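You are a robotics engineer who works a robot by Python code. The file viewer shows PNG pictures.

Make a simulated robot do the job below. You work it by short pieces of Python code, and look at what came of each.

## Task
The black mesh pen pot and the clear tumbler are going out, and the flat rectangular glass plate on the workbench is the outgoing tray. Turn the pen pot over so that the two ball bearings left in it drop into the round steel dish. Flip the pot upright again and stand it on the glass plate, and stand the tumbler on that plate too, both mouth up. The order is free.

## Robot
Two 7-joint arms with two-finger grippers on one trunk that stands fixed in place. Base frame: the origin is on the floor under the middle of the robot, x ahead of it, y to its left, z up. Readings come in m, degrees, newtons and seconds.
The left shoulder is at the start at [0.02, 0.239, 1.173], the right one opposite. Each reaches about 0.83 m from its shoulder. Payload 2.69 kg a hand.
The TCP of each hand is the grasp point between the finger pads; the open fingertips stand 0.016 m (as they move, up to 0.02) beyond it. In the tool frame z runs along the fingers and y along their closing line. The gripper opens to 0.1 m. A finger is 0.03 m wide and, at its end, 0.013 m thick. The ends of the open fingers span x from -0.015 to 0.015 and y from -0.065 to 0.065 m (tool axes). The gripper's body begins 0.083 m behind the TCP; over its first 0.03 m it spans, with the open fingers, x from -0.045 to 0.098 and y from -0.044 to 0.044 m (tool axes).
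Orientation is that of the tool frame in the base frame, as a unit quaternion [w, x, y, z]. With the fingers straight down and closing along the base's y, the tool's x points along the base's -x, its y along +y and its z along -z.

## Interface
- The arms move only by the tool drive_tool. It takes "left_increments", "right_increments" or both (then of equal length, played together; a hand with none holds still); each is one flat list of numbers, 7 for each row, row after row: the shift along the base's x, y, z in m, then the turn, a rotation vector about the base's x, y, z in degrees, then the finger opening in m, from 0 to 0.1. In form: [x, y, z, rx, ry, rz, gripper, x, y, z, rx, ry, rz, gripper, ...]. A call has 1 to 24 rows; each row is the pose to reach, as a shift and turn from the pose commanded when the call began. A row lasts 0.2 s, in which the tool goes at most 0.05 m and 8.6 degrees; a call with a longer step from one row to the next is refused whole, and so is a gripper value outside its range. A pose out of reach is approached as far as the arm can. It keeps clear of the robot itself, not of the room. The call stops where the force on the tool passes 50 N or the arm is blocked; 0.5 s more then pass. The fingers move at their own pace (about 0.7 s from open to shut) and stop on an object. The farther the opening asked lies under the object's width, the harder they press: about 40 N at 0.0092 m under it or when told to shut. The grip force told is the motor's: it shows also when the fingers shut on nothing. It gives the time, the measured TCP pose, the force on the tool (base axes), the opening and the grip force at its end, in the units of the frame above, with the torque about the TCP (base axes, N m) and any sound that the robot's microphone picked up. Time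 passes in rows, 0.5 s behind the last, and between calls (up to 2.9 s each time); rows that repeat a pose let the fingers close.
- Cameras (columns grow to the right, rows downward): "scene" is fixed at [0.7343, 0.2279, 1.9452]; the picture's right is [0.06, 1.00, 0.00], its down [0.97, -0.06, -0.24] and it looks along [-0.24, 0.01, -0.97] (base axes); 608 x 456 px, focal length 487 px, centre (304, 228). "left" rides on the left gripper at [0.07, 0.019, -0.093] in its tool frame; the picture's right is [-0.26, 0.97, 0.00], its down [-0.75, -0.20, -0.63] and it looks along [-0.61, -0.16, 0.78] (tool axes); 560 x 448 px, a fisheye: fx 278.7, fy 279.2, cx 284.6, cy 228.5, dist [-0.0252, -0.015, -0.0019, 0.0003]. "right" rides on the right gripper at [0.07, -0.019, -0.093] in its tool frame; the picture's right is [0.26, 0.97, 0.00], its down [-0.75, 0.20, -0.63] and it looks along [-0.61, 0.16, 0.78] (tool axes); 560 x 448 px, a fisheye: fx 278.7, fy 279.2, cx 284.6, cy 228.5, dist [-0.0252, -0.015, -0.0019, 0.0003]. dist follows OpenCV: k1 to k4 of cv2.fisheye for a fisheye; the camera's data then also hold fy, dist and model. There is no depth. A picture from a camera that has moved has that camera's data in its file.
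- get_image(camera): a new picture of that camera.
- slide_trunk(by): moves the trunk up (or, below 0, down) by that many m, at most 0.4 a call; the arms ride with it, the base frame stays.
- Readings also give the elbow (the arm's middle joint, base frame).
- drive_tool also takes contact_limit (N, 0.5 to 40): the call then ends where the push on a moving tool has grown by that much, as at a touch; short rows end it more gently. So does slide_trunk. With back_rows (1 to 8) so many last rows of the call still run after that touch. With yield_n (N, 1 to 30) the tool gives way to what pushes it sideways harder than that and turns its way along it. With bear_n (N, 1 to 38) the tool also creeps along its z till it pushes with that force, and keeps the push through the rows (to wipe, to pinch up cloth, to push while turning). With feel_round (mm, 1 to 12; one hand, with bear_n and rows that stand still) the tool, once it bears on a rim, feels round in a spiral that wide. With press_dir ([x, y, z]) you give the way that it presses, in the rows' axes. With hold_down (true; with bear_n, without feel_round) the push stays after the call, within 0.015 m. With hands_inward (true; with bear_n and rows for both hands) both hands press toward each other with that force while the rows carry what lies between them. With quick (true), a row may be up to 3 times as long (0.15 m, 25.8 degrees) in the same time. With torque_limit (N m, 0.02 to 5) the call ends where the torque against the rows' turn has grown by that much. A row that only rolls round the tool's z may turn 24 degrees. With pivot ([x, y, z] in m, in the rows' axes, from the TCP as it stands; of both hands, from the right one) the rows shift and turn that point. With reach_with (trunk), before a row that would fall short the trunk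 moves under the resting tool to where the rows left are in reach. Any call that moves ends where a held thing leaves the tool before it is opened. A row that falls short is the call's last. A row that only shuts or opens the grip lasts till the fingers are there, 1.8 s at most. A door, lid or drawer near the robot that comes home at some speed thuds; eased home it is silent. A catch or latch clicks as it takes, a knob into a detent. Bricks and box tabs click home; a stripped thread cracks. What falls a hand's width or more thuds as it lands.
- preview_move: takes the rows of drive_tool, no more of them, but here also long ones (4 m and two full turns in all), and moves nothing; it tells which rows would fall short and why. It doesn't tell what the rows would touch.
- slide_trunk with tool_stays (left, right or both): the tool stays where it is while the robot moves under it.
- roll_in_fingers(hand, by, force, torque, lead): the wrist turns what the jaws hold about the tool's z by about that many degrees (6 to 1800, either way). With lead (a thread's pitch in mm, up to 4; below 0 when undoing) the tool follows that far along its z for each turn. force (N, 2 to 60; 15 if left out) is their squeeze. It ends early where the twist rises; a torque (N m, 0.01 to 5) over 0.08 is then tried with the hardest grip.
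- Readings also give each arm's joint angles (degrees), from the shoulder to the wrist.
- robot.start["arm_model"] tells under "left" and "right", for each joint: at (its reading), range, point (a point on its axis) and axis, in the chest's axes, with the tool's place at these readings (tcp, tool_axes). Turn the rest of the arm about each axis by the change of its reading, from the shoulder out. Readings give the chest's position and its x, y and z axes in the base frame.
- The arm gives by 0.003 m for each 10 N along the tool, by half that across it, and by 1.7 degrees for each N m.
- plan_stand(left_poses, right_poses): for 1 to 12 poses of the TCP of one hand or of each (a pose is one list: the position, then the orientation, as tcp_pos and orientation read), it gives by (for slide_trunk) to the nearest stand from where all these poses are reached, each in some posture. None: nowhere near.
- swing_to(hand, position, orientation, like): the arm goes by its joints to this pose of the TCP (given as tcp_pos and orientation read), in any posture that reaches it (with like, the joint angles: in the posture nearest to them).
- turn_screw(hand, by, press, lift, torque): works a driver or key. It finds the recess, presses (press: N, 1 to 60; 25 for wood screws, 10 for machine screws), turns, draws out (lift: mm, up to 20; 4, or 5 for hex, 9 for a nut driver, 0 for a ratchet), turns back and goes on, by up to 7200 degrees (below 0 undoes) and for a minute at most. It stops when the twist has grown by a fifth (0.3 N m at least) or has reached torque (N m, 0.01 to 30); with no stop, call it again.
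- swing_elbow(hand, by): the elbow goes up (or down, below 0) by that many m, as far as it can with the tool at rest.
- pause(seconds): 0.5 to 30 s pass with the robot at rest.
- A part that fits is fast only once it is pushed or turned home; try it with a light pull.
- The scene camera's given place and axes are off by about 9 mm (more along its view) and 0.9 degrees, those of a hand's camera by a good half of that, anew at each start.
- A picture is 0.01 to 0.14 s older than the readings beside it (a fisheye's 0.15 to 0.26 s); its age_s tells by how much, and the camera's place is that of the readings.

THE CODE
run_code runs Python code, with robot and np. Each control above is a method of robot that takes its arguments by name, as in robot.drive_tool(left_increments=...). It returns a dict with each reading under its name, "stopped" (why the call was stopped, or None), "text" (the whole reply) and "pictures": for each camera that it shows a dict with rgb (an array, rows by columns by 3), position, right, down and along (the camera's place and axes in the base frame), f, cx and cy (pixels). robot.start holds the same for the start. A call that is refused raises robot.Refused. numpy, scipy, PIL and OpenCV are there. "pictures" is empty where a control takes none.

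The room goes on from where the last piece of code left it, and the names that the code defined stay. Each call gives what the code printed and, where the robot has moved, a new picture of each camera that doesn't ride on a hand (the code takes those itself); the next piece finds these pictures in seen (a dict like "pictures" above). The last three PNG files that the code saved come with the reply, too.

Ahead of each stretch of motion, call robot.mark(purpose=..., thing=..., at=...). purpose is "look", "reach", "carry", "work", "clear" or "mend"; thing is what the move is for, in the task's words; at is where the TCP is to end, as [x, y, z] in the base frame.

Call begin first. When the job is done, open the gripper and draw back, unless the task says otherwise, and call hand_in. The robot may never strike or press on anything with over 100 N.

Request:
begin()

```text
The code runs in /workdir/runs/start0.
time: 0.0
left_tcp_pos: [0.4102, 0.4345, 1.1647]
left_orientation: [-0.001, 0.0, 1.0, -0.001]
left_force: [0.0, 1.1, 0.4]
left_wrist_torque: [0.0, -0.01, 0.0]
left_width: 0.1001
left_finger_force: 0.1
left_joint angles: [165.2, 12.5, -23.3, 94.9, -5.1, -65.8, -23.8]
left_elbow: [0.1256, 0.3183, 1.4681]
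right_tcp_pos: [0.3642, -0.0114, 1.1859]
right_orientation: [0.0, 0.0, 1.0, 0.0]
right_force: [0.0, -0.3, -0.2]
right_wrist_torque: [-0.01, 0.01, 0.03]
right_width: 0.1002
right_finger_force: 0.0
right_joint angles: [131.8, 15.7, 81.7, 97.7, 129.2, 89.1, -101.3]
right_elbow: [0.2599, -0.2997, 1.3835]
trunk travel left (down, up): [-0.4, 0.29]
chest position: [0.0202, 0.0007, 1.1739]
chest axes: [[0.9999, -0.0003, -0.0172], [0.0003, 1.0, 0.0], [0.0172, 0.0, 0.9999]]
at 0 s; pictures: scene
```

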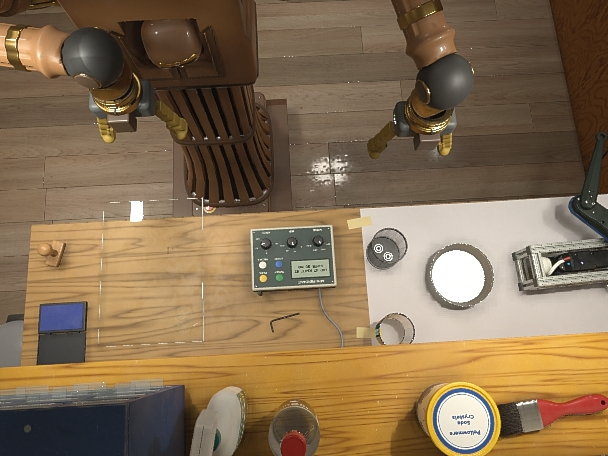

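```python
from PIL import Image
import cv2, json
print(robot.start.keys())
for k,v in robot.start.items():
    if k not in ('pictures','text'): print(k, v)
P={}
for c in ['scene','left','right']:
    r=robot.get_image(c)
    print(r.keys())
    p=r['pictures'][c]; P[c]=p
    print({k:v for k,v in p.items() if k!='rgb'})
Image.fromarray(P['scene']['rgb']).resize((1824,1368),Image.LANCZOS).save('scene.png')
Image.fromarray(P['left']['rgb']).resize((1120,896),Image.LANCZOS).save('left.png')
Image.fromarray(P['right']['rgb']).resize((1120,896),Image.LANCZOS).save('right.png')
```

```text
dict_keys(['stopped', 'text', 'time', 'left_tcp_pos', 'left_orientation', 'left_force', 'left_wrist_torque', 'left_width', 'left_finger_force', 'left_joint angles', 'left_elbow', 'right_tcp_pos', 'right_orientation', 'right_force', 'right_wrist_torque', 'right_width', 'right_finger_force', 'right_joint angles', 'right_elbow', 'trunk travel left (down, up)', 'chest position', 'chest axes', 'pictures', 'arm_model'])
stopped None
time 0.0
left_tcp_pos [0.4102, 0.4345, 1.1647]
left_orientation [-0.001, 0.0, 1.0, -0.001]
left_force [0.0, 1.1, 0.4]
left_wrist_torque [0.0, -0.01, 0.0]
left_width 0.1001
left_finger_force 0.1
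left_joint angles [165.2, 12.5, -23.3, 94.9, -5.1, -65.8, -23.8]
left_elbow [0.1256, 0.3183, 1.4681]
right_tcp_pos [0.3642, -0.0114, 1.1859]
right_orientation [0.0, 0.0, 1.0, 0.0]
right_force [0.0, -0.3, -0.2]
right_wrist_torque [-0.01, 0.01, 0.03]
right_width 0.1002
right_finger_force 0.0
right_joint angles [131.8, 15.7, 81.7, 97.7, 129.2, 89.1, -101.3]
right_elbow [0.2599, -0.2997, 1.3835]
trunk travel left (down, up) [-0.4, 0.29]
chest position [0.0202, 0.0007, 1.1739]
chest axes [[0.9999, -0.0003, -0.0172], [0.0003, 1.0, 0.0], [0.0172, 0.0, 0.9999]]
arm_model {'left': {'at': [165.23, 12.46, -23.31, 94.93, -5.09, -65.82, -23.78], 'range': [[-66.0, 170.0], [-23.0, 147.0], [-147.0, 147.0], [2.0, 144.0], [-164.0, 164.0], [-115.0, 115.0], [-172.0, 172.0]], 'point': [[-0.0002, 0.1697, 0.0004], [-0.0002, 0.2388, 0.0004], [0.0223, 0.2596, 0.0922], [0.1005, 0.3197, 0.2973], [0.1904, 0.362, 0.2881], [0.3621, 0.4361, 0.2107], [0.3639, 0.436, 0.1558]], 'axis': [[0.0, -1.0, 0.0], [-0.9712, 0.0, 0.2382], [-0.2326, -0.2157, -0.9483], [-0.4316, 0.8967, -0.0981], [-0.8484, -0.3665, 0.382], [0.4026, -0.9152, 0.0161], [-0.034, 0.0027, 0.9994]], 'slides': [False, False, False, False, False, False, False], 'tcp': [0.369, 0.4356, 0.0059], 'tool_axes': [[-0.9994, 0.0004, -0.034], [0.0004, 1.0, -0.0026], [0.034, -0.0027, -0.9994]]}, 'right': {'at': [131.77, 15.68, 81.71, 97.66, 129.19, 89.06, -101.32], 'range': [[-66.0, 170.0], [-23.0, 147.0], [-147.0, 147.0], [2.0, 144.0], [-164.0, 164.0], [-115.0, 115.0], [-172.0, 172.0]], 'point': [[-0.0002, -0.1698, 0.0004], [-0.0002, -0.2389, 0.0004], [0.0681, -0.265, 0.0636], [0.2364, -0.2978, 0.2134], [0.277, -0.2086, 0.2317], [0.317, -0.0102, 0.2293], [0.3189, -0.0104, 0.1743]], 'axis': [[0.0, -1.0, 0.0], [0.6789, 0.0, -0.7342], [0.7069, -0.2702, 0.6536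], [-0.6432, 0.1387, 0.753], [0.1973, 0.9803, -0.0121], [-0.9798, 0.1968, -0.0341], [0.0343, -0.0025, -0.9994]], 'slides': [False, False, False, False, False, False, False], 'tcp': [0.324, -0.0107, 0.0244], 'tool_axes': [[-0.9994, 0.0004, -0.0343], [0.0005, 1.0, -0.0024], [0.0343, -0.0025, -0.9994]]}}
Traceback (most recent call last):
  File "code1", line 9, in <module>
    r=robot.get_image(c)
TypeError: Robot.__getattr__.<locals>.call() takes 0 positional arguments but 1 was given
at 0 s; pictures: none, as the robot has not moved
```

```python
P={}
for c in ['scene','left','right']:
    r=robot.get_image(camera=c)
    p=r['pictures'][c]; P[c]=p
    print({k:v for k,v in p.items() if k!='rgb'})
Image.fromarray(P['scene']['rgb']).resize((1824,1368),Image.LANCZOS).save('scene.png')
Image.fromarray(P['left']['rgb']).resize((1120,896),Image.LANCZOS).save('left.png')
Image.fromarray(P['right']['rgb']).resize((1120,896),Image.LANCZOS).save('right.png')
```

```text
{'position': array([0.7343, 0.2279, 1.9452]), 'right': array([0.0595, 0.9982, 0.    ]), 'down': array([ 0.9693, -0.0578, -0.2388]), 'along': array([-0.2384,  0.0142, -0.9711]), 'f': 487.1, 'cx': 304.0, 'cy': 228.0, 'age_s': 0.044}
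{'position': array([0.3393, 0.4543, 1.2586]), 'right': array([ 0.2561,  0.9666, -0.0031]), 'down': array([ 0.7508, -0.1969,  0.6305]), 'along': array([ 0.6089, -0.1638, -0.7761]), 'f': 278.7, 'cx': 284.6, 'cy': 228.5, 'fy': 279.2, 'dist': array([-0.0252, -0.015 , -0.0019,  0.0003]), 'model': 'fisheye', 'age_s': 0.231}
{'position': array([ 0.2944, -0.0282,  1.2772]), 'right': array([-0.2572,  0.9664, -0.0029]), 'down': array([0.7507, 0.2017, 0.6291]), 'along': array([ 0.6086,  0.1596, -0.7773]), 'f': 278.7, 'cx': 284.6, 'cy': 228.5, 'fy': 279.2, 'dist': array([-0.0252, -0.015 , -0.0019,  0.0003]), 'model': 'fisheye', 'age_s': 0.206}
at 0 s; pictures: scene.png, left.png, right.png
```

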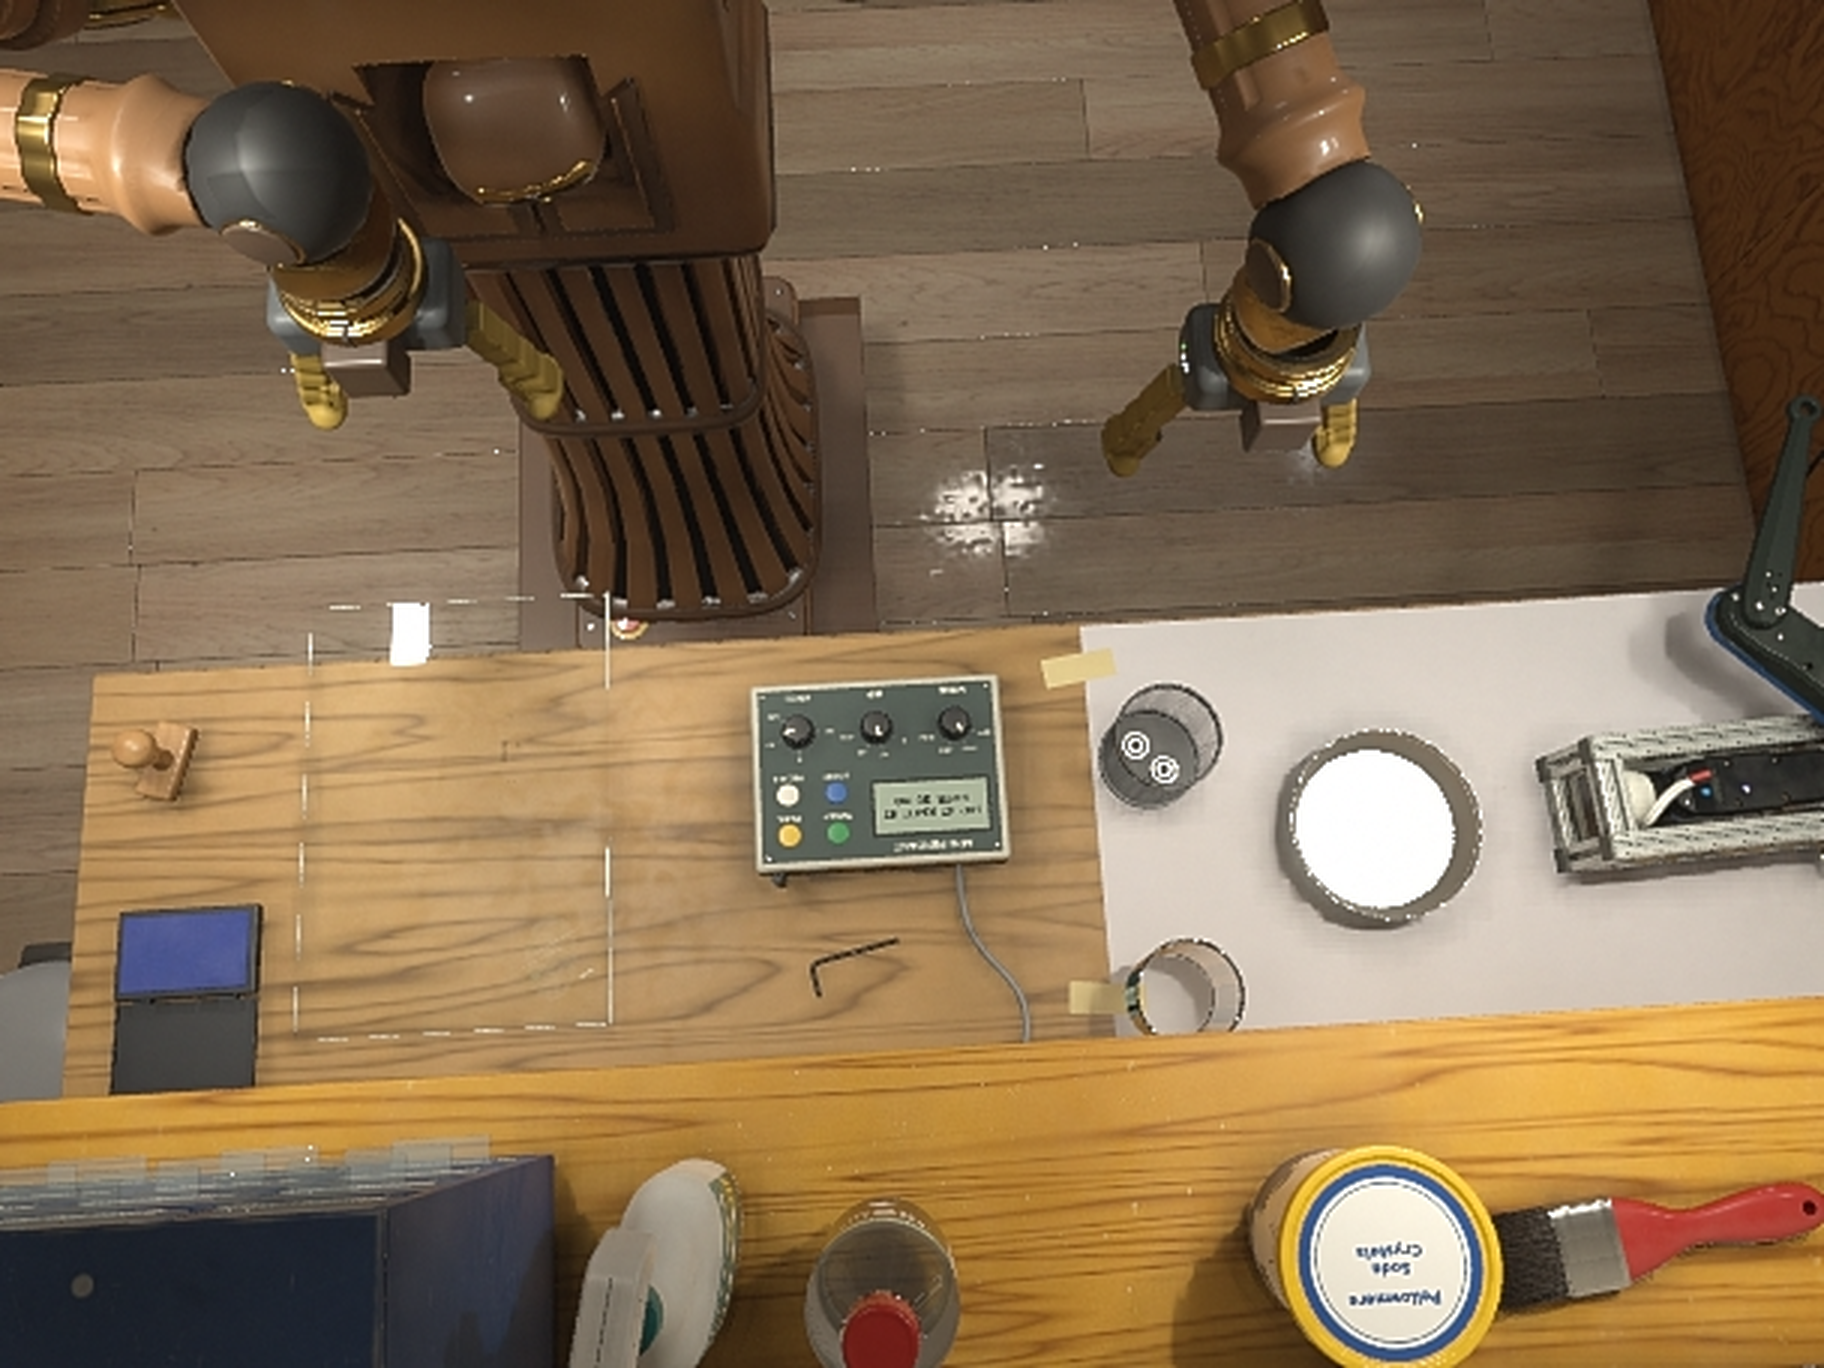

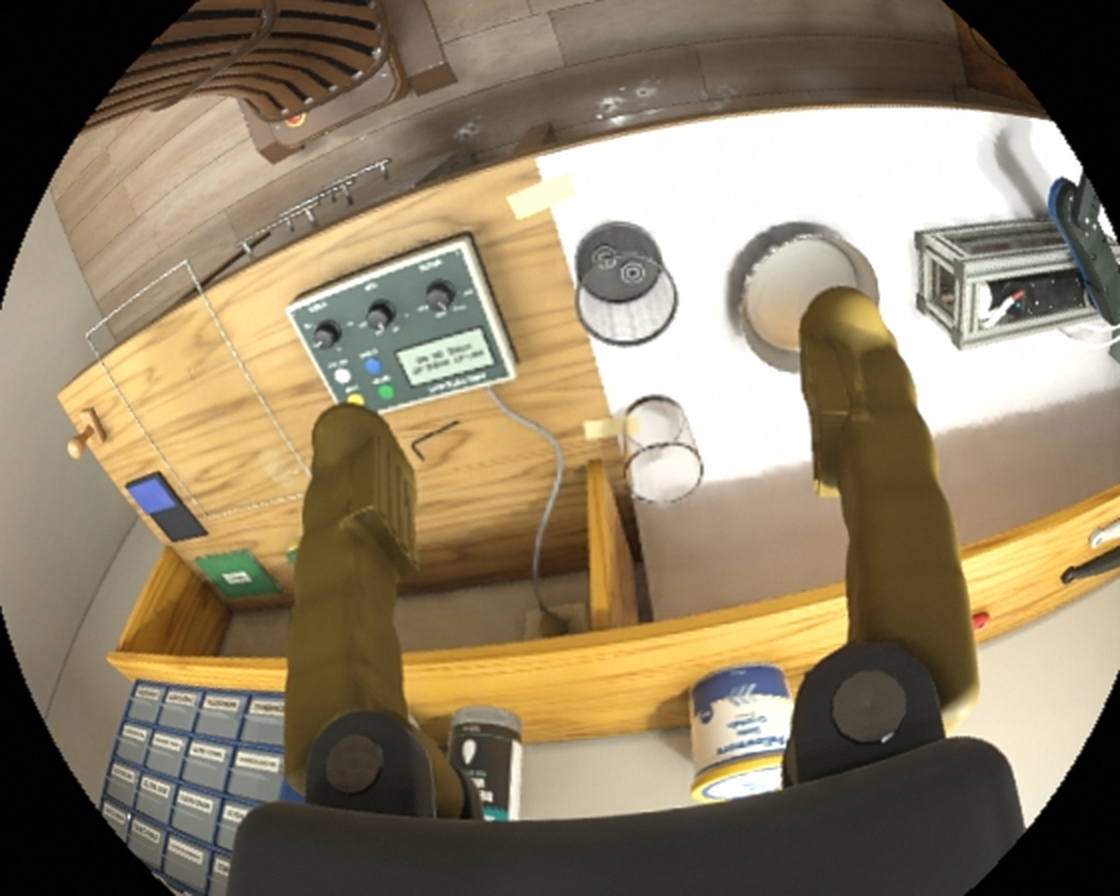

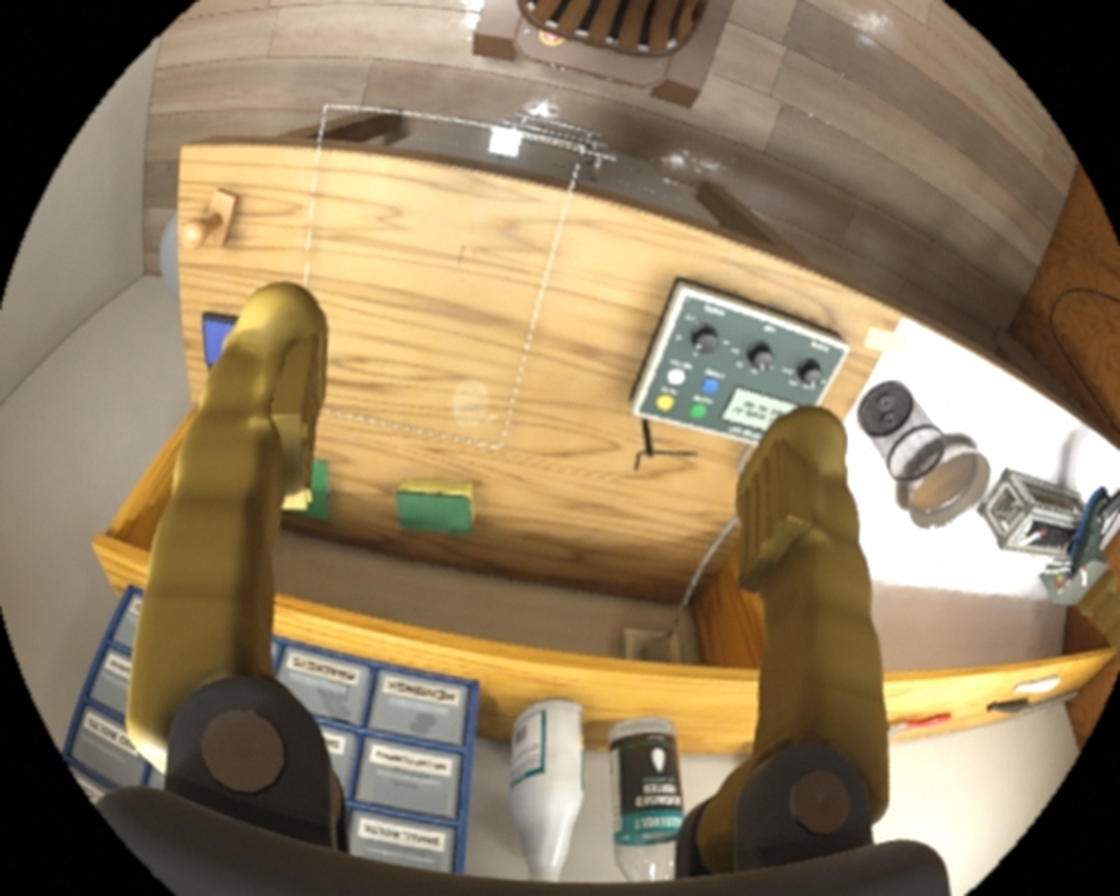

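```python
from scipy.spatial.transform import Rotation as R
from PIL import ImageDraw
def ray(p,u,v):
    if p.get('model')=='fisheye':
        x=(u-p['cx'])/p['f']; y=(v-p['cy'])/p['fy']
        td=np.hypot(x,y); t=td; k=p['dist']
        for _ in range(30):
            f=t*(1+k[0]*t**2+k[1]*t**4+k[2]*t**6+k[3]*t**8)-td
            df=1+3*k[0]*t**2+5*k[1]*t**4+7*k[2]*t**6+9*k[3]*t**8
            t-=f/df
        s=np.sin(t)/max(td,1e-9)
        d=np.array([x*s,y*s,np.cos(t)])
    else:
        d=np.array([(u-p['cx'])/p['f'],(v-p['cy'])/p['f'],1.0])
    w=d[0]*np.array(p['right'])+d[1]*np.array(p['down'])+d[2]*np.array(p['along'])
    return np.array(p['position']),w/np.linalg.norm(w)
def proj(p,X):
    X=np.atleast_2d(X)-np.array(p['position'])
    x=X@np.array(p['right']);y=X@np.array(p['down']);z=X@np.array(p['along'])
    if p.get('model')=='fisheye':
        r=np.hypot(x,y); t=np.arctan2(r,z);k=p['dist']
        td=t*(1+k[0]*t**2+k[1]*t**4+k[2]*t**6+k[3]*t**8)
        return np.stack([p['cx']+p['f']*td*x/np.maximum(r,1e-9),p['cy']+p['fy']*td*y/np.maximum(r,1e-9)],1)
    return np.stack([p['cx']+p['f']*x/z,p['cy']+p['f']*y/z],1)
def onz(p,u,v,z):
    o,d=ray(p,u,v); return o+d*(z-o[2])/d[2]
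def tri(obs):
    A=np.zeros((3,3));b=np.zeros(3);rs=[]
    for p,u,v in obs:
        o,d=ray(p,u,v);M=np.eye(3)-np.outer(d,d);A+=M;b+=M@o;rs.append((o,M))
    X=np.linalg.solve(A,b)
    return X,[float(np.linalg.norm(M@(X-o))) for o,M in rs]
def crop(p,box,name,s=6,grid=10,pts=None):
    x0,y0,x1,y1=box
    im=Image.fromarray(p['rgb']).crop(box).resize(((x1-x0)*s,(y1-y0)*s),Image.BICUBIC)
    d=ImageDraw.Draw(im)
    if grid:
        for x in range((x0//grid+1)*grid,x1,grid):
            X=(x-x0+0.5)*s; d.line([(X,0),(X,8)],fill=(255,0,0)); d.text((X+2,8),str(x),fill=(255,0,0))
        for y in range((y0//grid+1)*grid,y1,grid):
            Y=(y-y0+0.5)*s; d.line([(0,Y),(8,Y)],fill=(255,0,0)); d.text((10,Y-5),str(y),fill=(255,0,0))
    if pts is not None:
        for q,col in pts:
            for u,v in q:
                X=(u-x0+0.5)*s;Y=(v-y0+0.5)*s
                d.ellipse([X-1.5,Y-1.5,X+1.5,Y+1.5],fill=col)
    im.save(name)
crop(P['scene'],(335,195,515,365),'a.png',7)
crop(P['left'],(240,70,450,280),'b.png',6)
crop(P['right'],(400,140,540,290),'c.png',8)
```

```text
at 0 s; pictures: a.png, b.png, c.png
```

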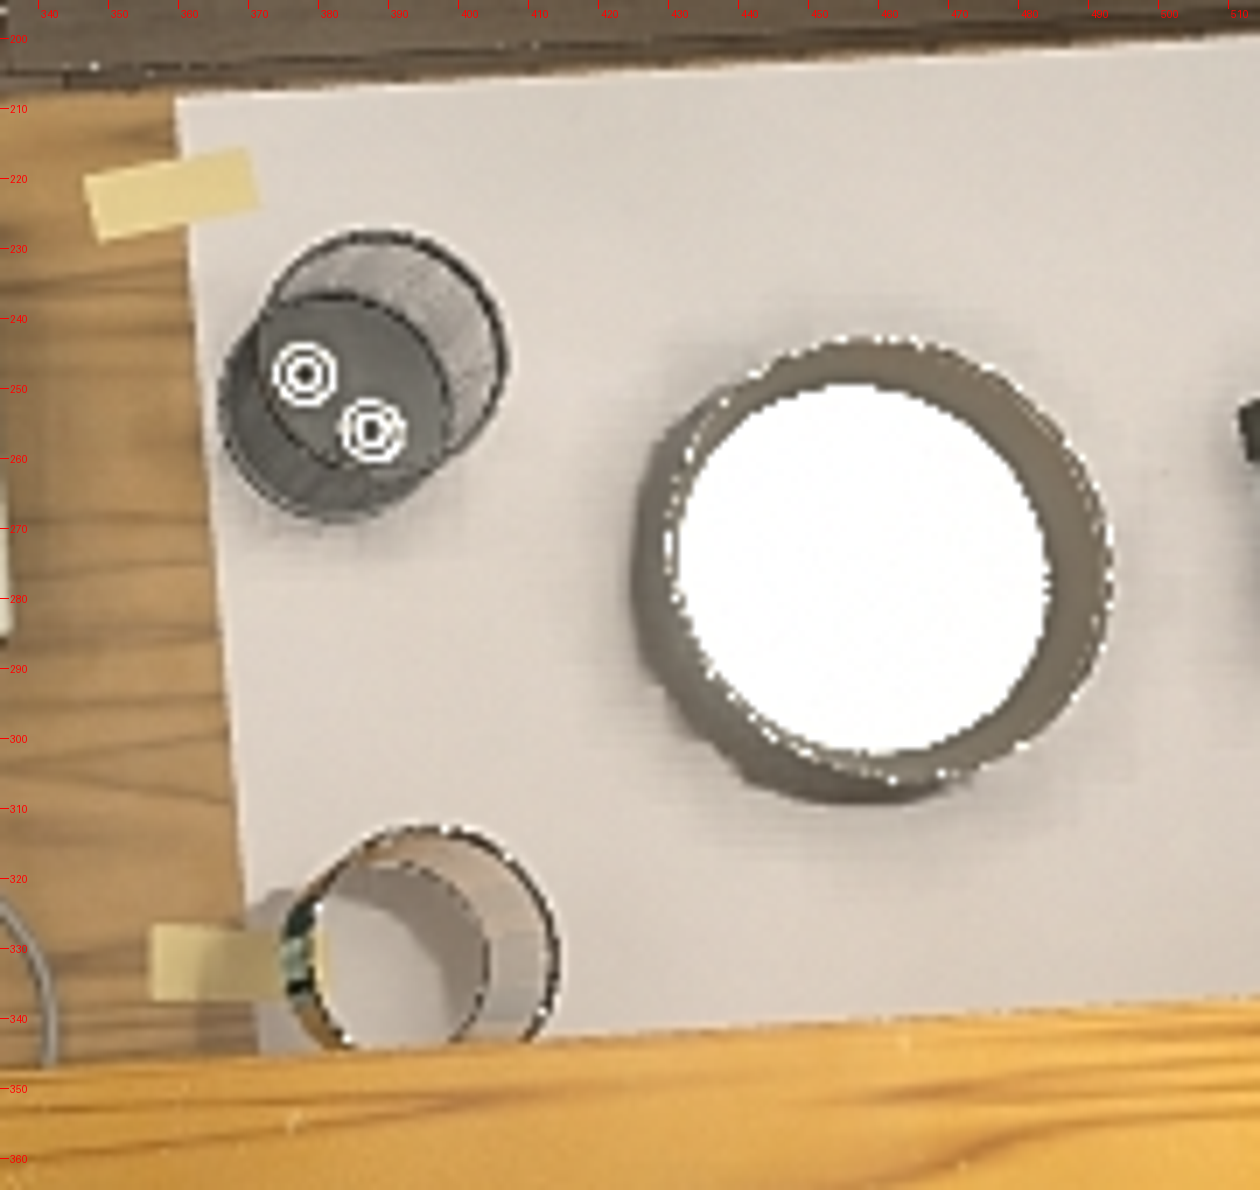

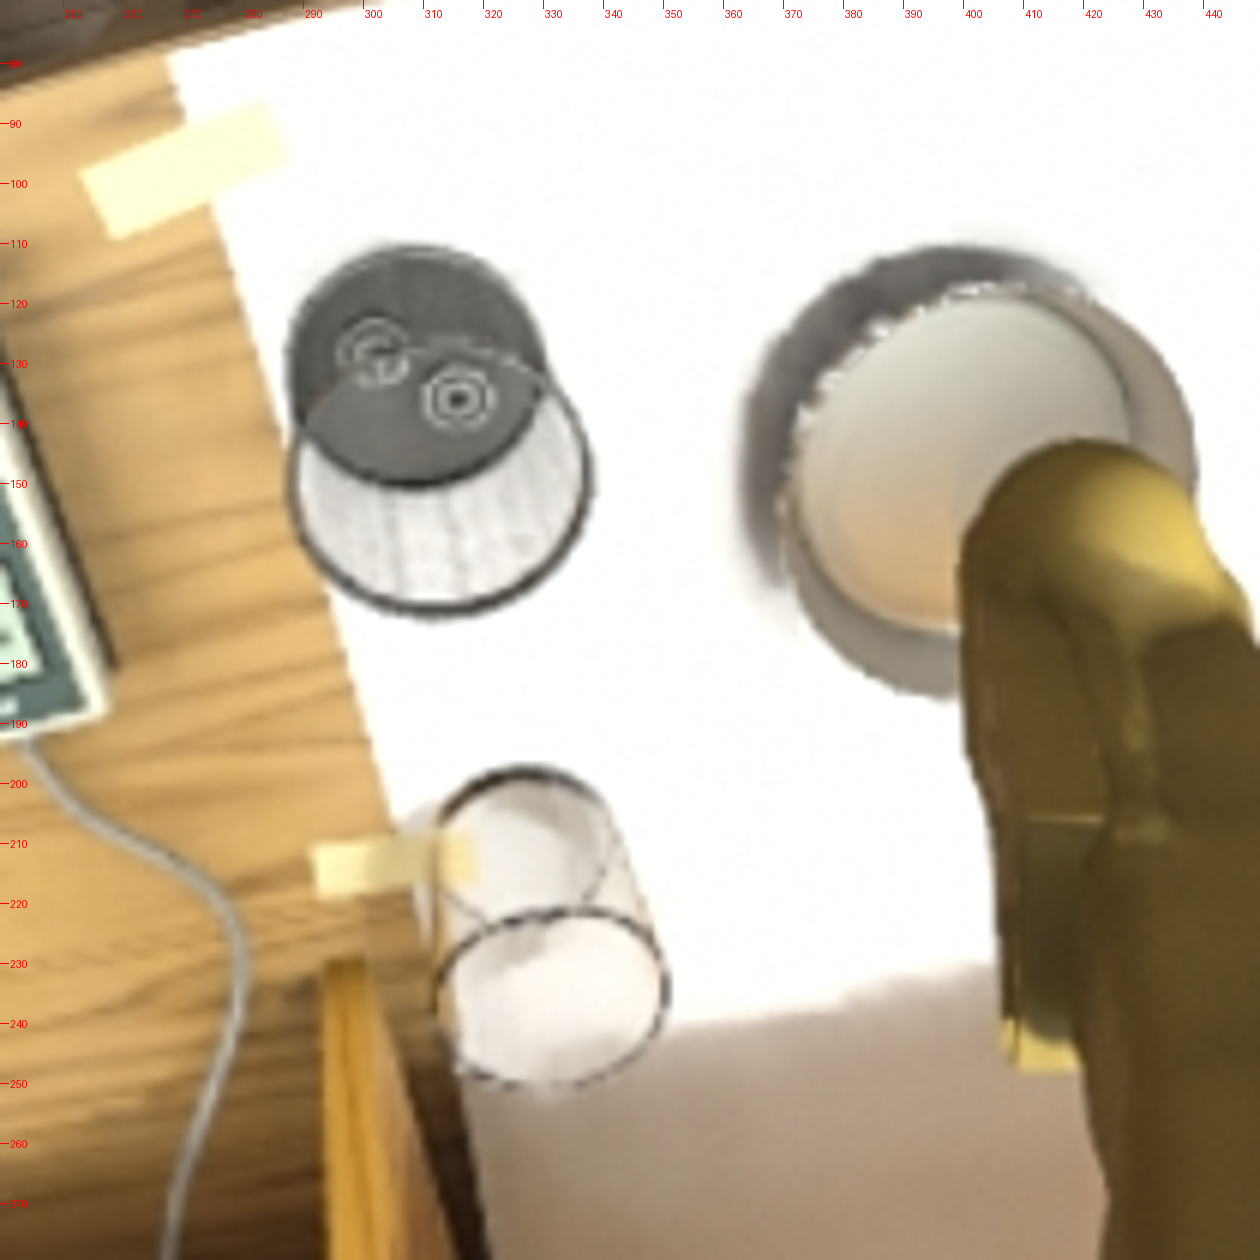

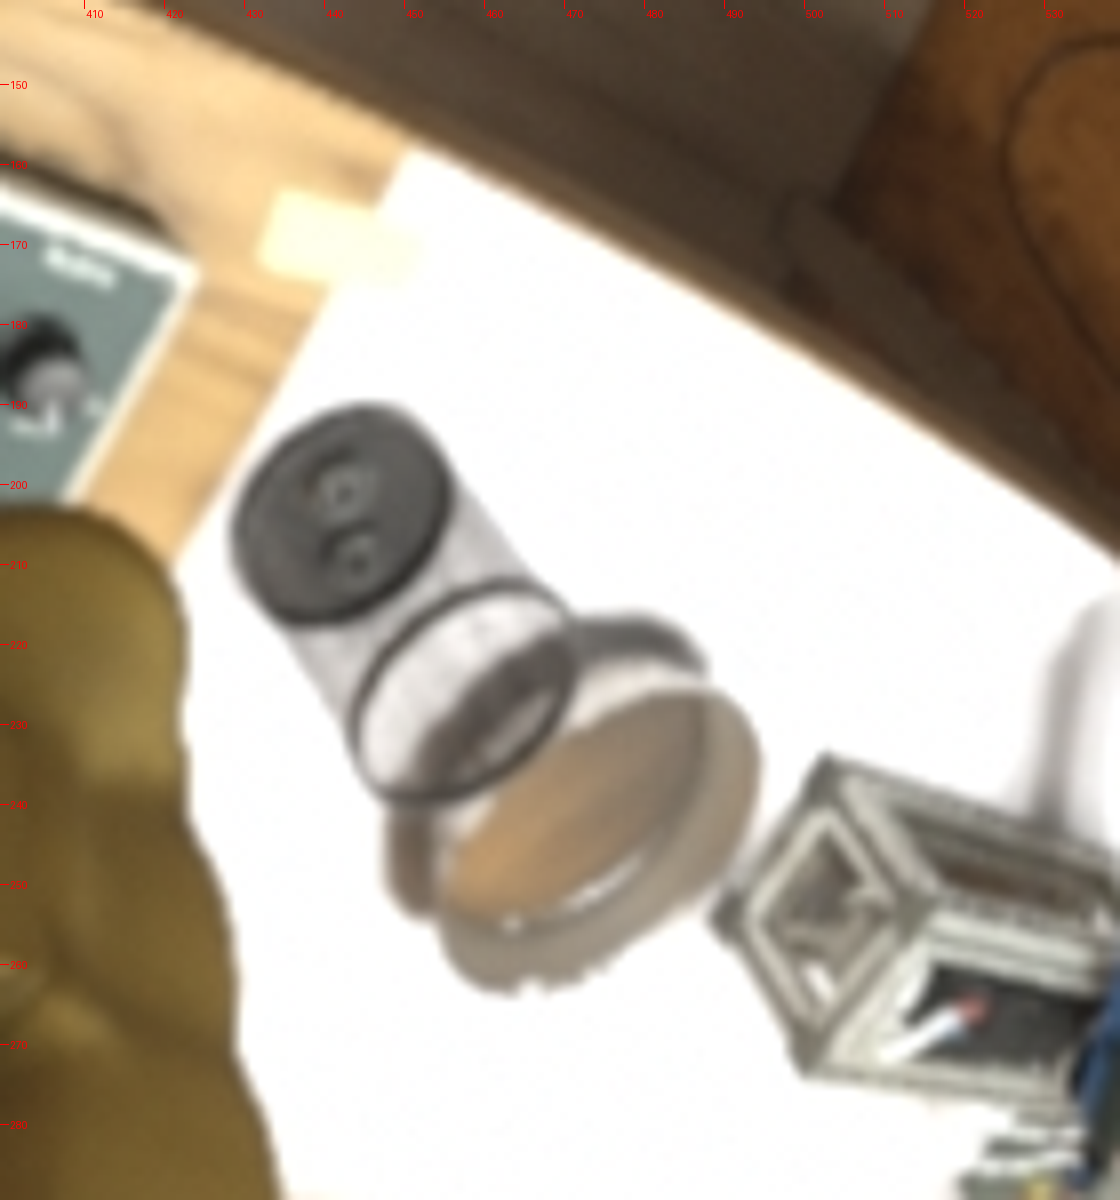

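```python
S,L,Rr=P['scene'],P['left'],P['right']
pts={'paper':[(359.5,208.5),(267.0,78.7),(450.75,157.9)],
'tape1':[(346.5,219.5),(252.5,98.2),(434.4,163.0)],
'tape2':[(348.8,229.1),(258.7,109.7),(431.5,171.75)],
'b1':[(377.9,247.9),(302.0,128.3),(442.25,200.5)],
'b2':[(387.6,255.9),(315.8,135.8),(444.1,209.5)]}
np.set_printoptions(precision=4,suppress=True,linewidth=160)
for k,v in pts.items():
    print(k,tri([(S,*v[0]),(L,*v[1]),(Rr,*v[2])]), 'LR',tri([(L,*v[1]),(Rr,*v[2])]))
crop(S,(15,180,350,390),'a.png',5)
crop(L,(15,100,280,350),'b.png',5)
crop(Rr,(70,30,440,290),'c.png',4)
```

```text
paper (array([0.4005, 0.3973, 0.7501]), [0.007869006488284215, 0.006910281671118141, 0.0028425210744745023]) LR (array([0.4028, 0.4035, 0.7442]), [0.0017522526294504541, 0.0017522526294505476])
tape1 (array([0.4287, 0.3614, 0.7497]), [0.007894291913984667, 0.007015800948449462, 0.0032187919996877444]) LR (array([0.432 , 0.3671, 0.7428]), [0.001755673384399931, 0.0017556733843997966])
tape2 (array([0.4531, 0.3657, 0.749 ]), [0.008024967133833688, 0.007049274222045261, 0.0020324088299708267]) LR (array([0.4563, 0.3717, 0.7428]), [0.0007067892020016523, 0.0007067892020015542])
b1 (array([0.5077, 0.4333, 0.7601]), [0.008483567116087038, 0.008206433279727523, 0.003048387670870591]) LR (array([0.5126, 0.4411, 0.7516]), [0.0018929825718256652, 0.0018929825718253979])
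b2 (array([0.529 , 0.4551, 0.7607]), [0.008274918290718648, 0.008232546152555286, 0.0033847763413728444]) LR (array([0.5341, 0.4632, 0.7521]), [0.002346802254128105, 0.002346802254128234])
at 0 s; pictures: a.png, b.png, c.png
```

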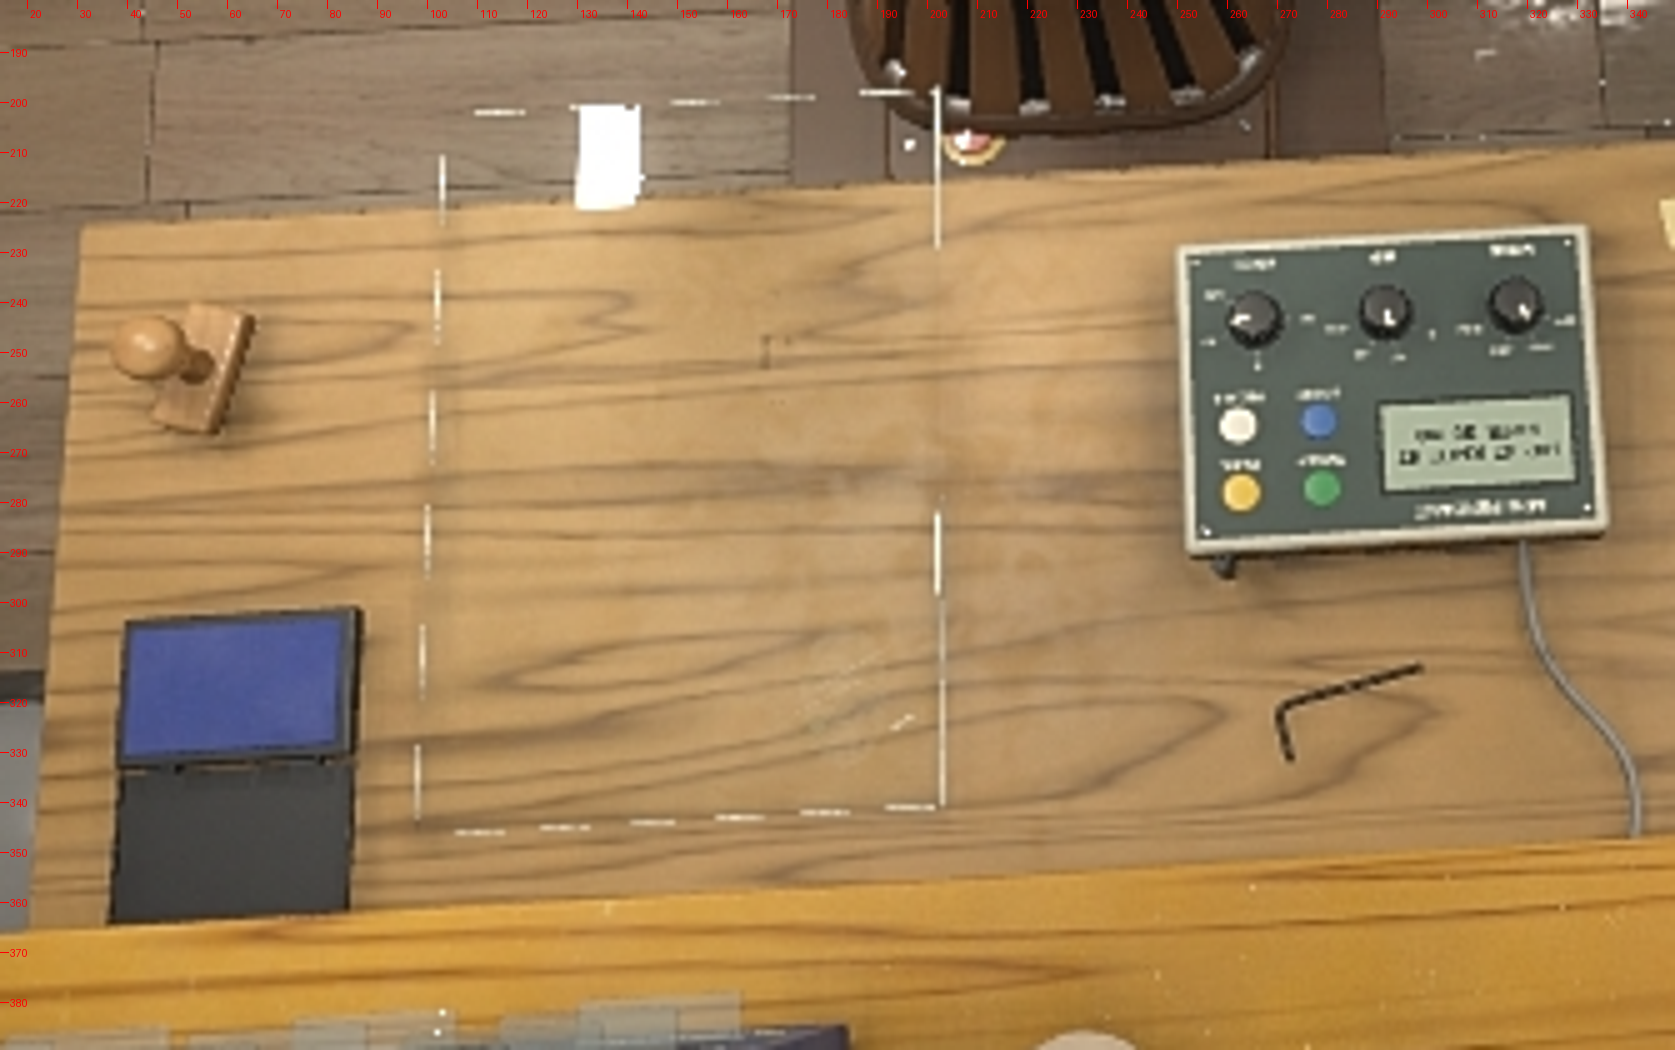

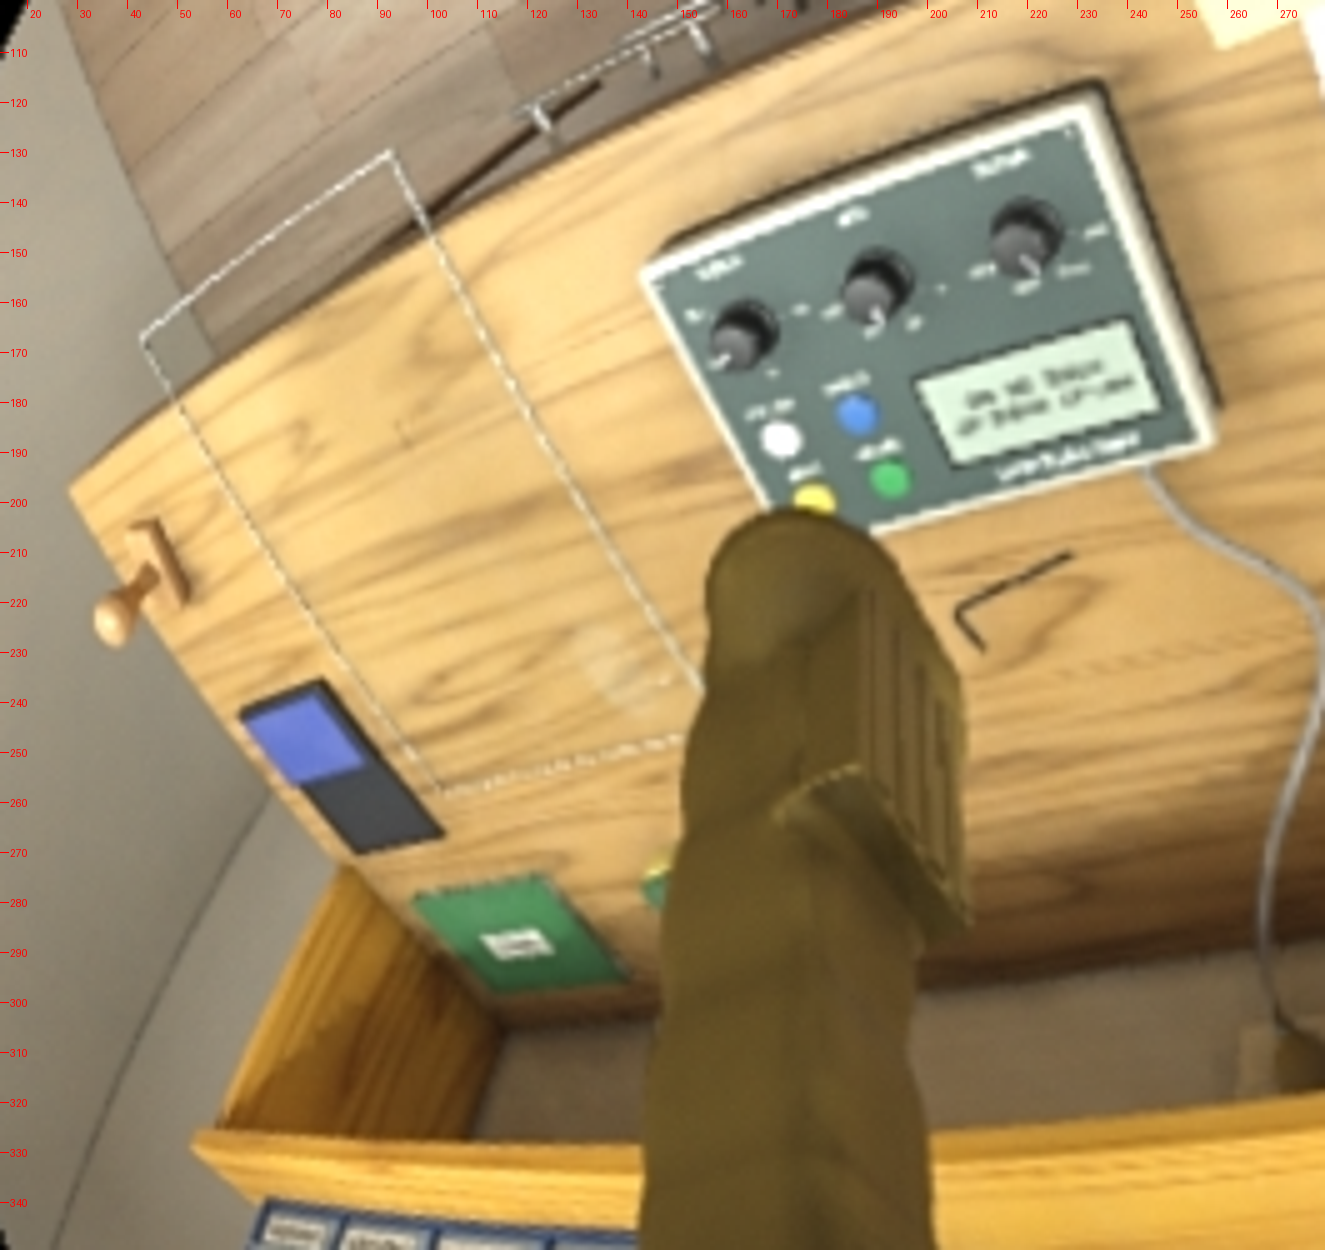

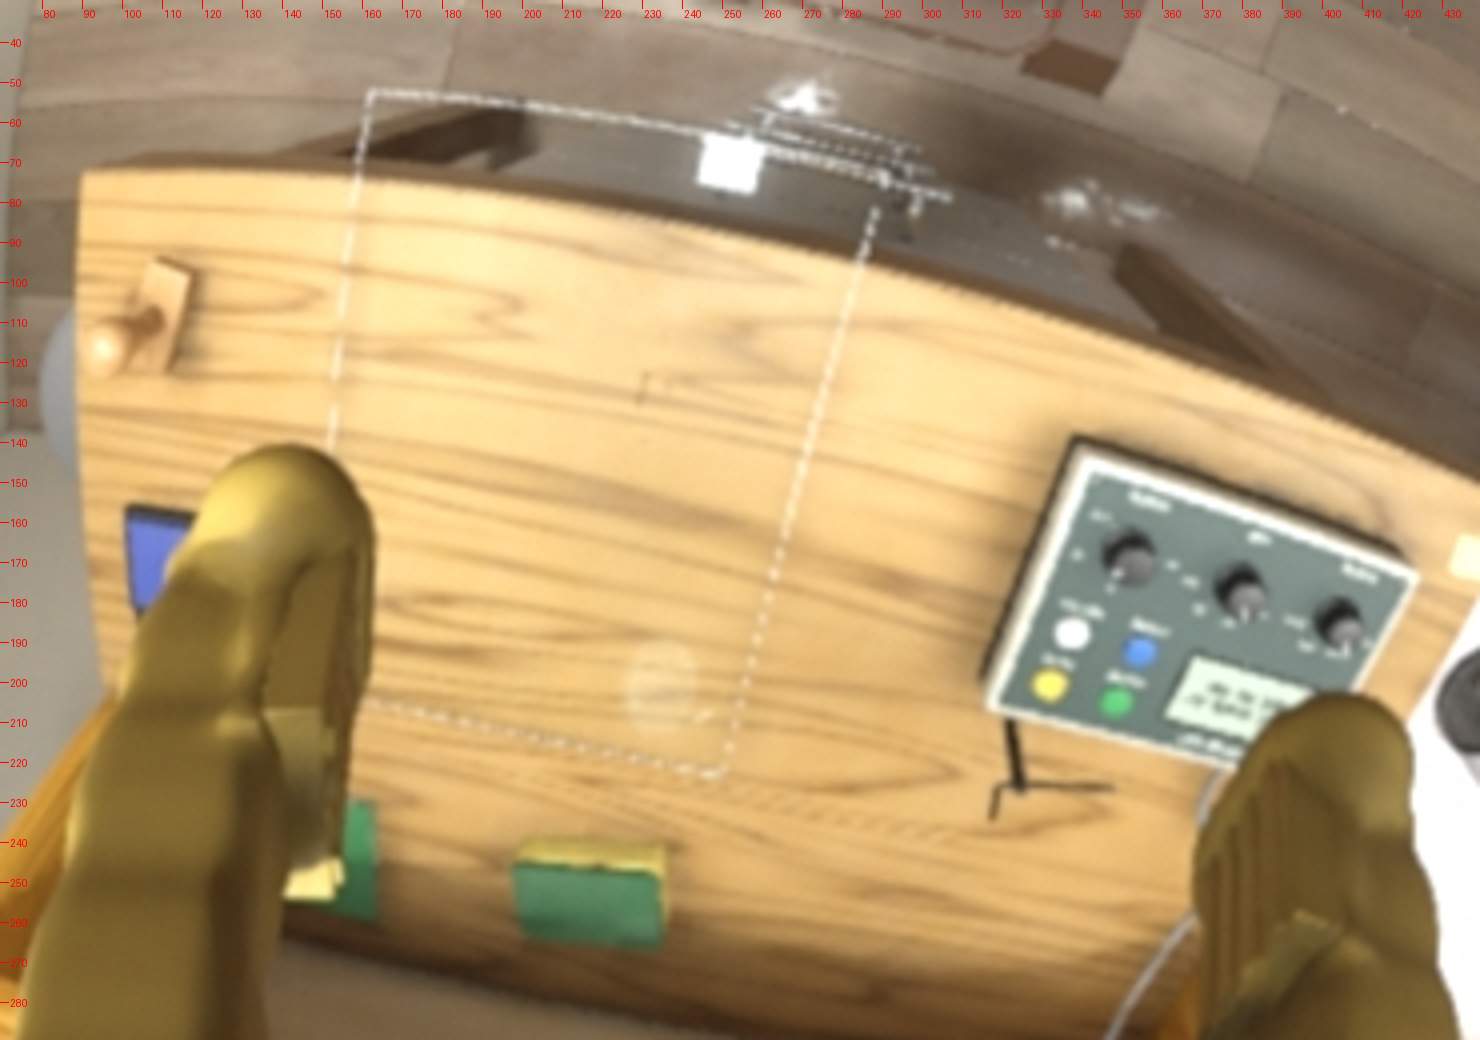

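```python
from scipy.optimize import least_squares
obs={k:{'S':v[0],'L':v[1],'R':v[2]} for k,v in pts.items()}
obs.update({
'bench':{'S':(30.7,224.7),'L':(28.1,197.5),'R':(90,72.25)},
'pl_nh':{'S':(202.1,197.5),'L':(92.7,129.7),'R':(290.5,74)},
'pl_nl':{'S':(103.5,202.1),'L':(42.5,167.3),'R':(162.25,52.75)},
'pl_fh':{'S':(203.1,340.7),'R':(250.5,223.25)},
'pl_fl':{'S':(97.7,346.5),'L':(103.1,258.1)},
'white':{'S':(262.1,264.3),'L':(170.7,187.3),'R':(337.5,187.75)},
'blue':{'S':(278.3,263.7),'L':(185.9,182.1),'R':(354.5,192.25)},
'green':{'S':(278.9,277.1),'L':(192.3,195.3),'R':(348.5,205)},
'al_c':{'S':(270.3,321.7),'L':(205.9,221.9),'R':(319,226.5)},
'al_t':{'S':(298.9,312.7),'L':(229.3,210.1),'R':(348.25,226.75)},
'al_s':{'S':(272.7,331.5),'L':(211.5,229.9),'R':(317.5,234.5)},
'stamp':{'S':(43.9,248.9),'L':(37.7,223.9),'R':(95.5,116.75)},
'ink':{'S':(39.1,303.5),'L':(62.3,242.3),'R':(100.5,156)},
'shelf':{'L':(53,328.2),'R':(46,270.3)},
'ant':{'S':(259.3,293.3),'R':(324.2,226.5)},
})
def adj(p,d):
    q=dict(p); Rm=R.from_rotvec(d[3:]).as_matrix()
    q['position']=np.array(p['position'])+d[:3]
    for k in ('right','down','along'): q[k]=Rm@np.array(p[k])
    return q
C0={'S':S,'L':L,'R':Rr}
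names=list(obs)
X0=np.array([tri([(C0[c],*uv) for c,uv in obs[n].items()])[0] for n in names])
def res(x):
    cams={c:adj(C0[c],x[6*i:6*i+6]) for i,c in enumerate('SLR')}
    zt=x[18]; X=x[19:].reshape(-1,3); r=[]
    for n,Xi in zip(names,X):
        for c,uv in obs[n].items(): r+=list((proj(cams[c],Xi)[0]-uv)/0.5)
        if n in('paper','tape1','tape2','bench'): r.append((Xi[2]-zt)/0.0005)
        if n in('al_c','al_t','al_s'): r.append((Xi[2]-zt-0.002)/0.001)
    r+=list(x[0:3]/0.006)+list(x[3:6]/np.radians(0.55))
    for i in (6,12): r+=list(x[i:i+3]/0.003)+list(x[i+3:i+6]/np.radians(0.35))
    return np.array(r)
sol=least_squares(res,np.r_[np.zeros(18),0.745,X0.ravel()],loss='soft_l1')
x=sol.x
for i,c in enumerate('SLR'): print(c,x[6*i:6*i+3],np.degrees(x[6*i+3:6*i+6]))
print('zt',x[18],'rms',np.sqrt(np.mean(sol.fun**2)))
for n,Xi in zip(names,x[19:].reshape(-1,3)): print(n,Xi)
CA={c:adj(C0[c],x[6*i:6*i+6]) for i,c in enumerate('SLR')}
camd=x[:18].copy()
```

```text
S [0.0025 0.0024 0.0016] [ 0.3226 -0.093   0.0597]
L [-0.0017 -0.0013  0.0017] [-0.3357 -0.2436 -0.6085]
R [ 0.0009  0.0007 -0.0024] [0.0778 0.2763 0.1043]
zt 0.7488717549934664 rms 0.42138496608320025
paper [0.4009 0.399  0.7489]
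tape1 [0.4291 0.3628 0.7489]
tape2 [0.4537 0.3671 0.7489]
b1 [0.5088 0.4351 0.7582]
b2 [0.5302 0.457  0.7586]
bench [ 0.3962 -0.4353  0.7489]
pl_nh [ 0.3511 -0.0015  0.7536]
pl_nl [ 0.3497 -0.2505  0.7566]
pl_fh [ 0.7081 -0.0023  0.7497]
pl_fl [ 0.7068 -0.2529  0.7517]
white [0.5392 0.1484 0.7927]
blue [0.5394 0.1869 0.7921]
green [0.5719 0.1866 0.7929]
al_c [0.673  0.1597 0.7507]
al_t [0.6555 0.2299 0.7508]
al_s [0.6973 0.1642 0.7512]
stamp [ 0.4767 -0.363   0.8154]
ink [ 0.5981 -0.3949  0.7574]
shelf [ 0.7411 -0.432   1.01  ]
ant [0.6124 0.1414 0.8317]
at 0 s; pictures: none, as the robot has not moved
```

```python
def cv(pl,x0,y0,s): return [(x0+a/s-0.5,y0+b/s-0.5) for a,b in pl]
cS=lambda pl:cv(pl,335,195,7); cL=lambda pl:cv(pl,240,70,6); cR=lambda pl:cv(pl,400,140,8)
def circ(c,r,n=120):
    t=np.linspace(0,2*np.pi,n,endpoint=False)
    return np.stack([c[0]+r*np.cos(t),c[1]+r*np.sin(t),c[2]+0*t],1)
def fitc(ob,x0,zfix=None):
    def f(x):
        r=[]
        z=x[2] if zfix is None else zfix
        for p,pl in ob:
            for u,v in pl:
                X=onz(p,u,v,z); r.append(np.hypot(X[0]-x[0],X[1]-x[1])-x[3])
        return np.array(r+[1e-6*(x[2]-x0[2])])
    s=least_squares(f,x0); 
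    if zfix is not None: s.x[2]=zfix
    return s.x,np.sqrt(np.mean(s.fun**2))
pot_top=fitc([(CA['S'],cS([(378,229),(509,355),(257,345),(472,265),(290,265),(475,440)])),
 (CA['L'],cL([(287,480),(595,478),(437,620),(440,340),(330,578),(550,577),(560,390)])),
 (CA['R'],cR([(515,577),(582,655),(420,806),(350,745),(405,632),(520,768)]))],[0.52,0.45,0.85,0.04])
pot_bot=fitc([(CA['S'],cS([(220,405),(335,523),(330,291),(452,410),(253,488)])),
 (CA['L'],cL([(415,243),(286,365),(546,365),(418,492),(325,275),(505,275)])),
 (CA['R'],cR([(372,402),(456,490),(315,627),(230,540),(280,445),(405,588)]))],[0.52,0.45,0.75,0.04])
tum_top=fitc([(CA['S'],cS([(428,824),(561,960),(525,865),(540,1030),(335,865)])),
 (CA['L'],cL([(570,905),(671,988),(545,1093),(435,1005),(470,935),(640,1055)]))],[0.72,0.45,0.85,0.04])
tum_bot=fitc([(CA['S'],cS([(490,960),(390,863),(462,890),(462,1030),(280,960)])),
 (CA['L'],cL([(527,763),(440,820),(615,850),(590,790),(590,897),(470,912)]))],[0.72,0.45,0.75,0.04])
dish_top=fitc([(CA['S'],cS([(880,338),(1114,560),(893,782),(665,545),(1068,438),(1025,748),(722,402),(735,700)])),
 (CA['L'],cL([(1010,283),(1197,460),(940,698),(778,510),(880,325),(1130,325),(830,650)])),
 (CA['R'],cR([(700,686),(762,770),(520,995),(438,915),(690,905),(560,742)]))],[0.58,0.64,0.79,0.07])
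dish_bot=fitc([(CA['S'],cS([(853,384),(1049,580),(880,753),(678,550),(990,440)])),
 (CA['L'],cL([(1125,420),(940,630),(800,500),(1080,325)]))],[0.58,0.64,0.75,0.06],0.751)
for n in ('pot_top','pot_bot','tum_top','tum_bot','dish_top','dish_bot'): print(n,eval(n))
allc=[pot_top,pot_bot,tum_top,tum_bot,dish_top,dish_bot]
def ov(p): return [(proj(p,circ(c[0][:3],c[0][3])),(255,0,0) if i%2==0 else (0,160,255)) for i,c in enumerate(allc)]
crop(CA['S'],(335,195,515,365),'a.png',6,pts=ov(CA['S']))
crop(CA['L'],(240,70,450,280),'b.png',5,pts=ov(CA['L']))
crop(CA['R'],(400,140,540,290),'c.png',6,pts=ov(CA['R']))
```

```text
pot_top (array([0.5197, 0.4465, 0.8454, 0.0418]), np.float64(0.0006987704076232538))
pot_bot (array([0.5196, 0.4462, 0.7545, 0.0426]), np.float64(0.0008598624594588218))
tum_top (array([0.7137, 0.4438, 0.8415, 0.041 ]), np.float64(0.0006263635964917108))
tum_bot (array([0.7138, 0.4441, 0.7522, 0.0356]), np.float64(0.0011442758008139322))
dish_top (array([0.5893, 0.6238, 0.7895, 0.0757]), np.float64(0.001353548832741624))
dish_bot (array([0.5893, 0.6267, 0.751 , 0.0654]), np.float64(0.0021978843901819655))
at 0 s; pictures: a.png, b.png, c.png
```

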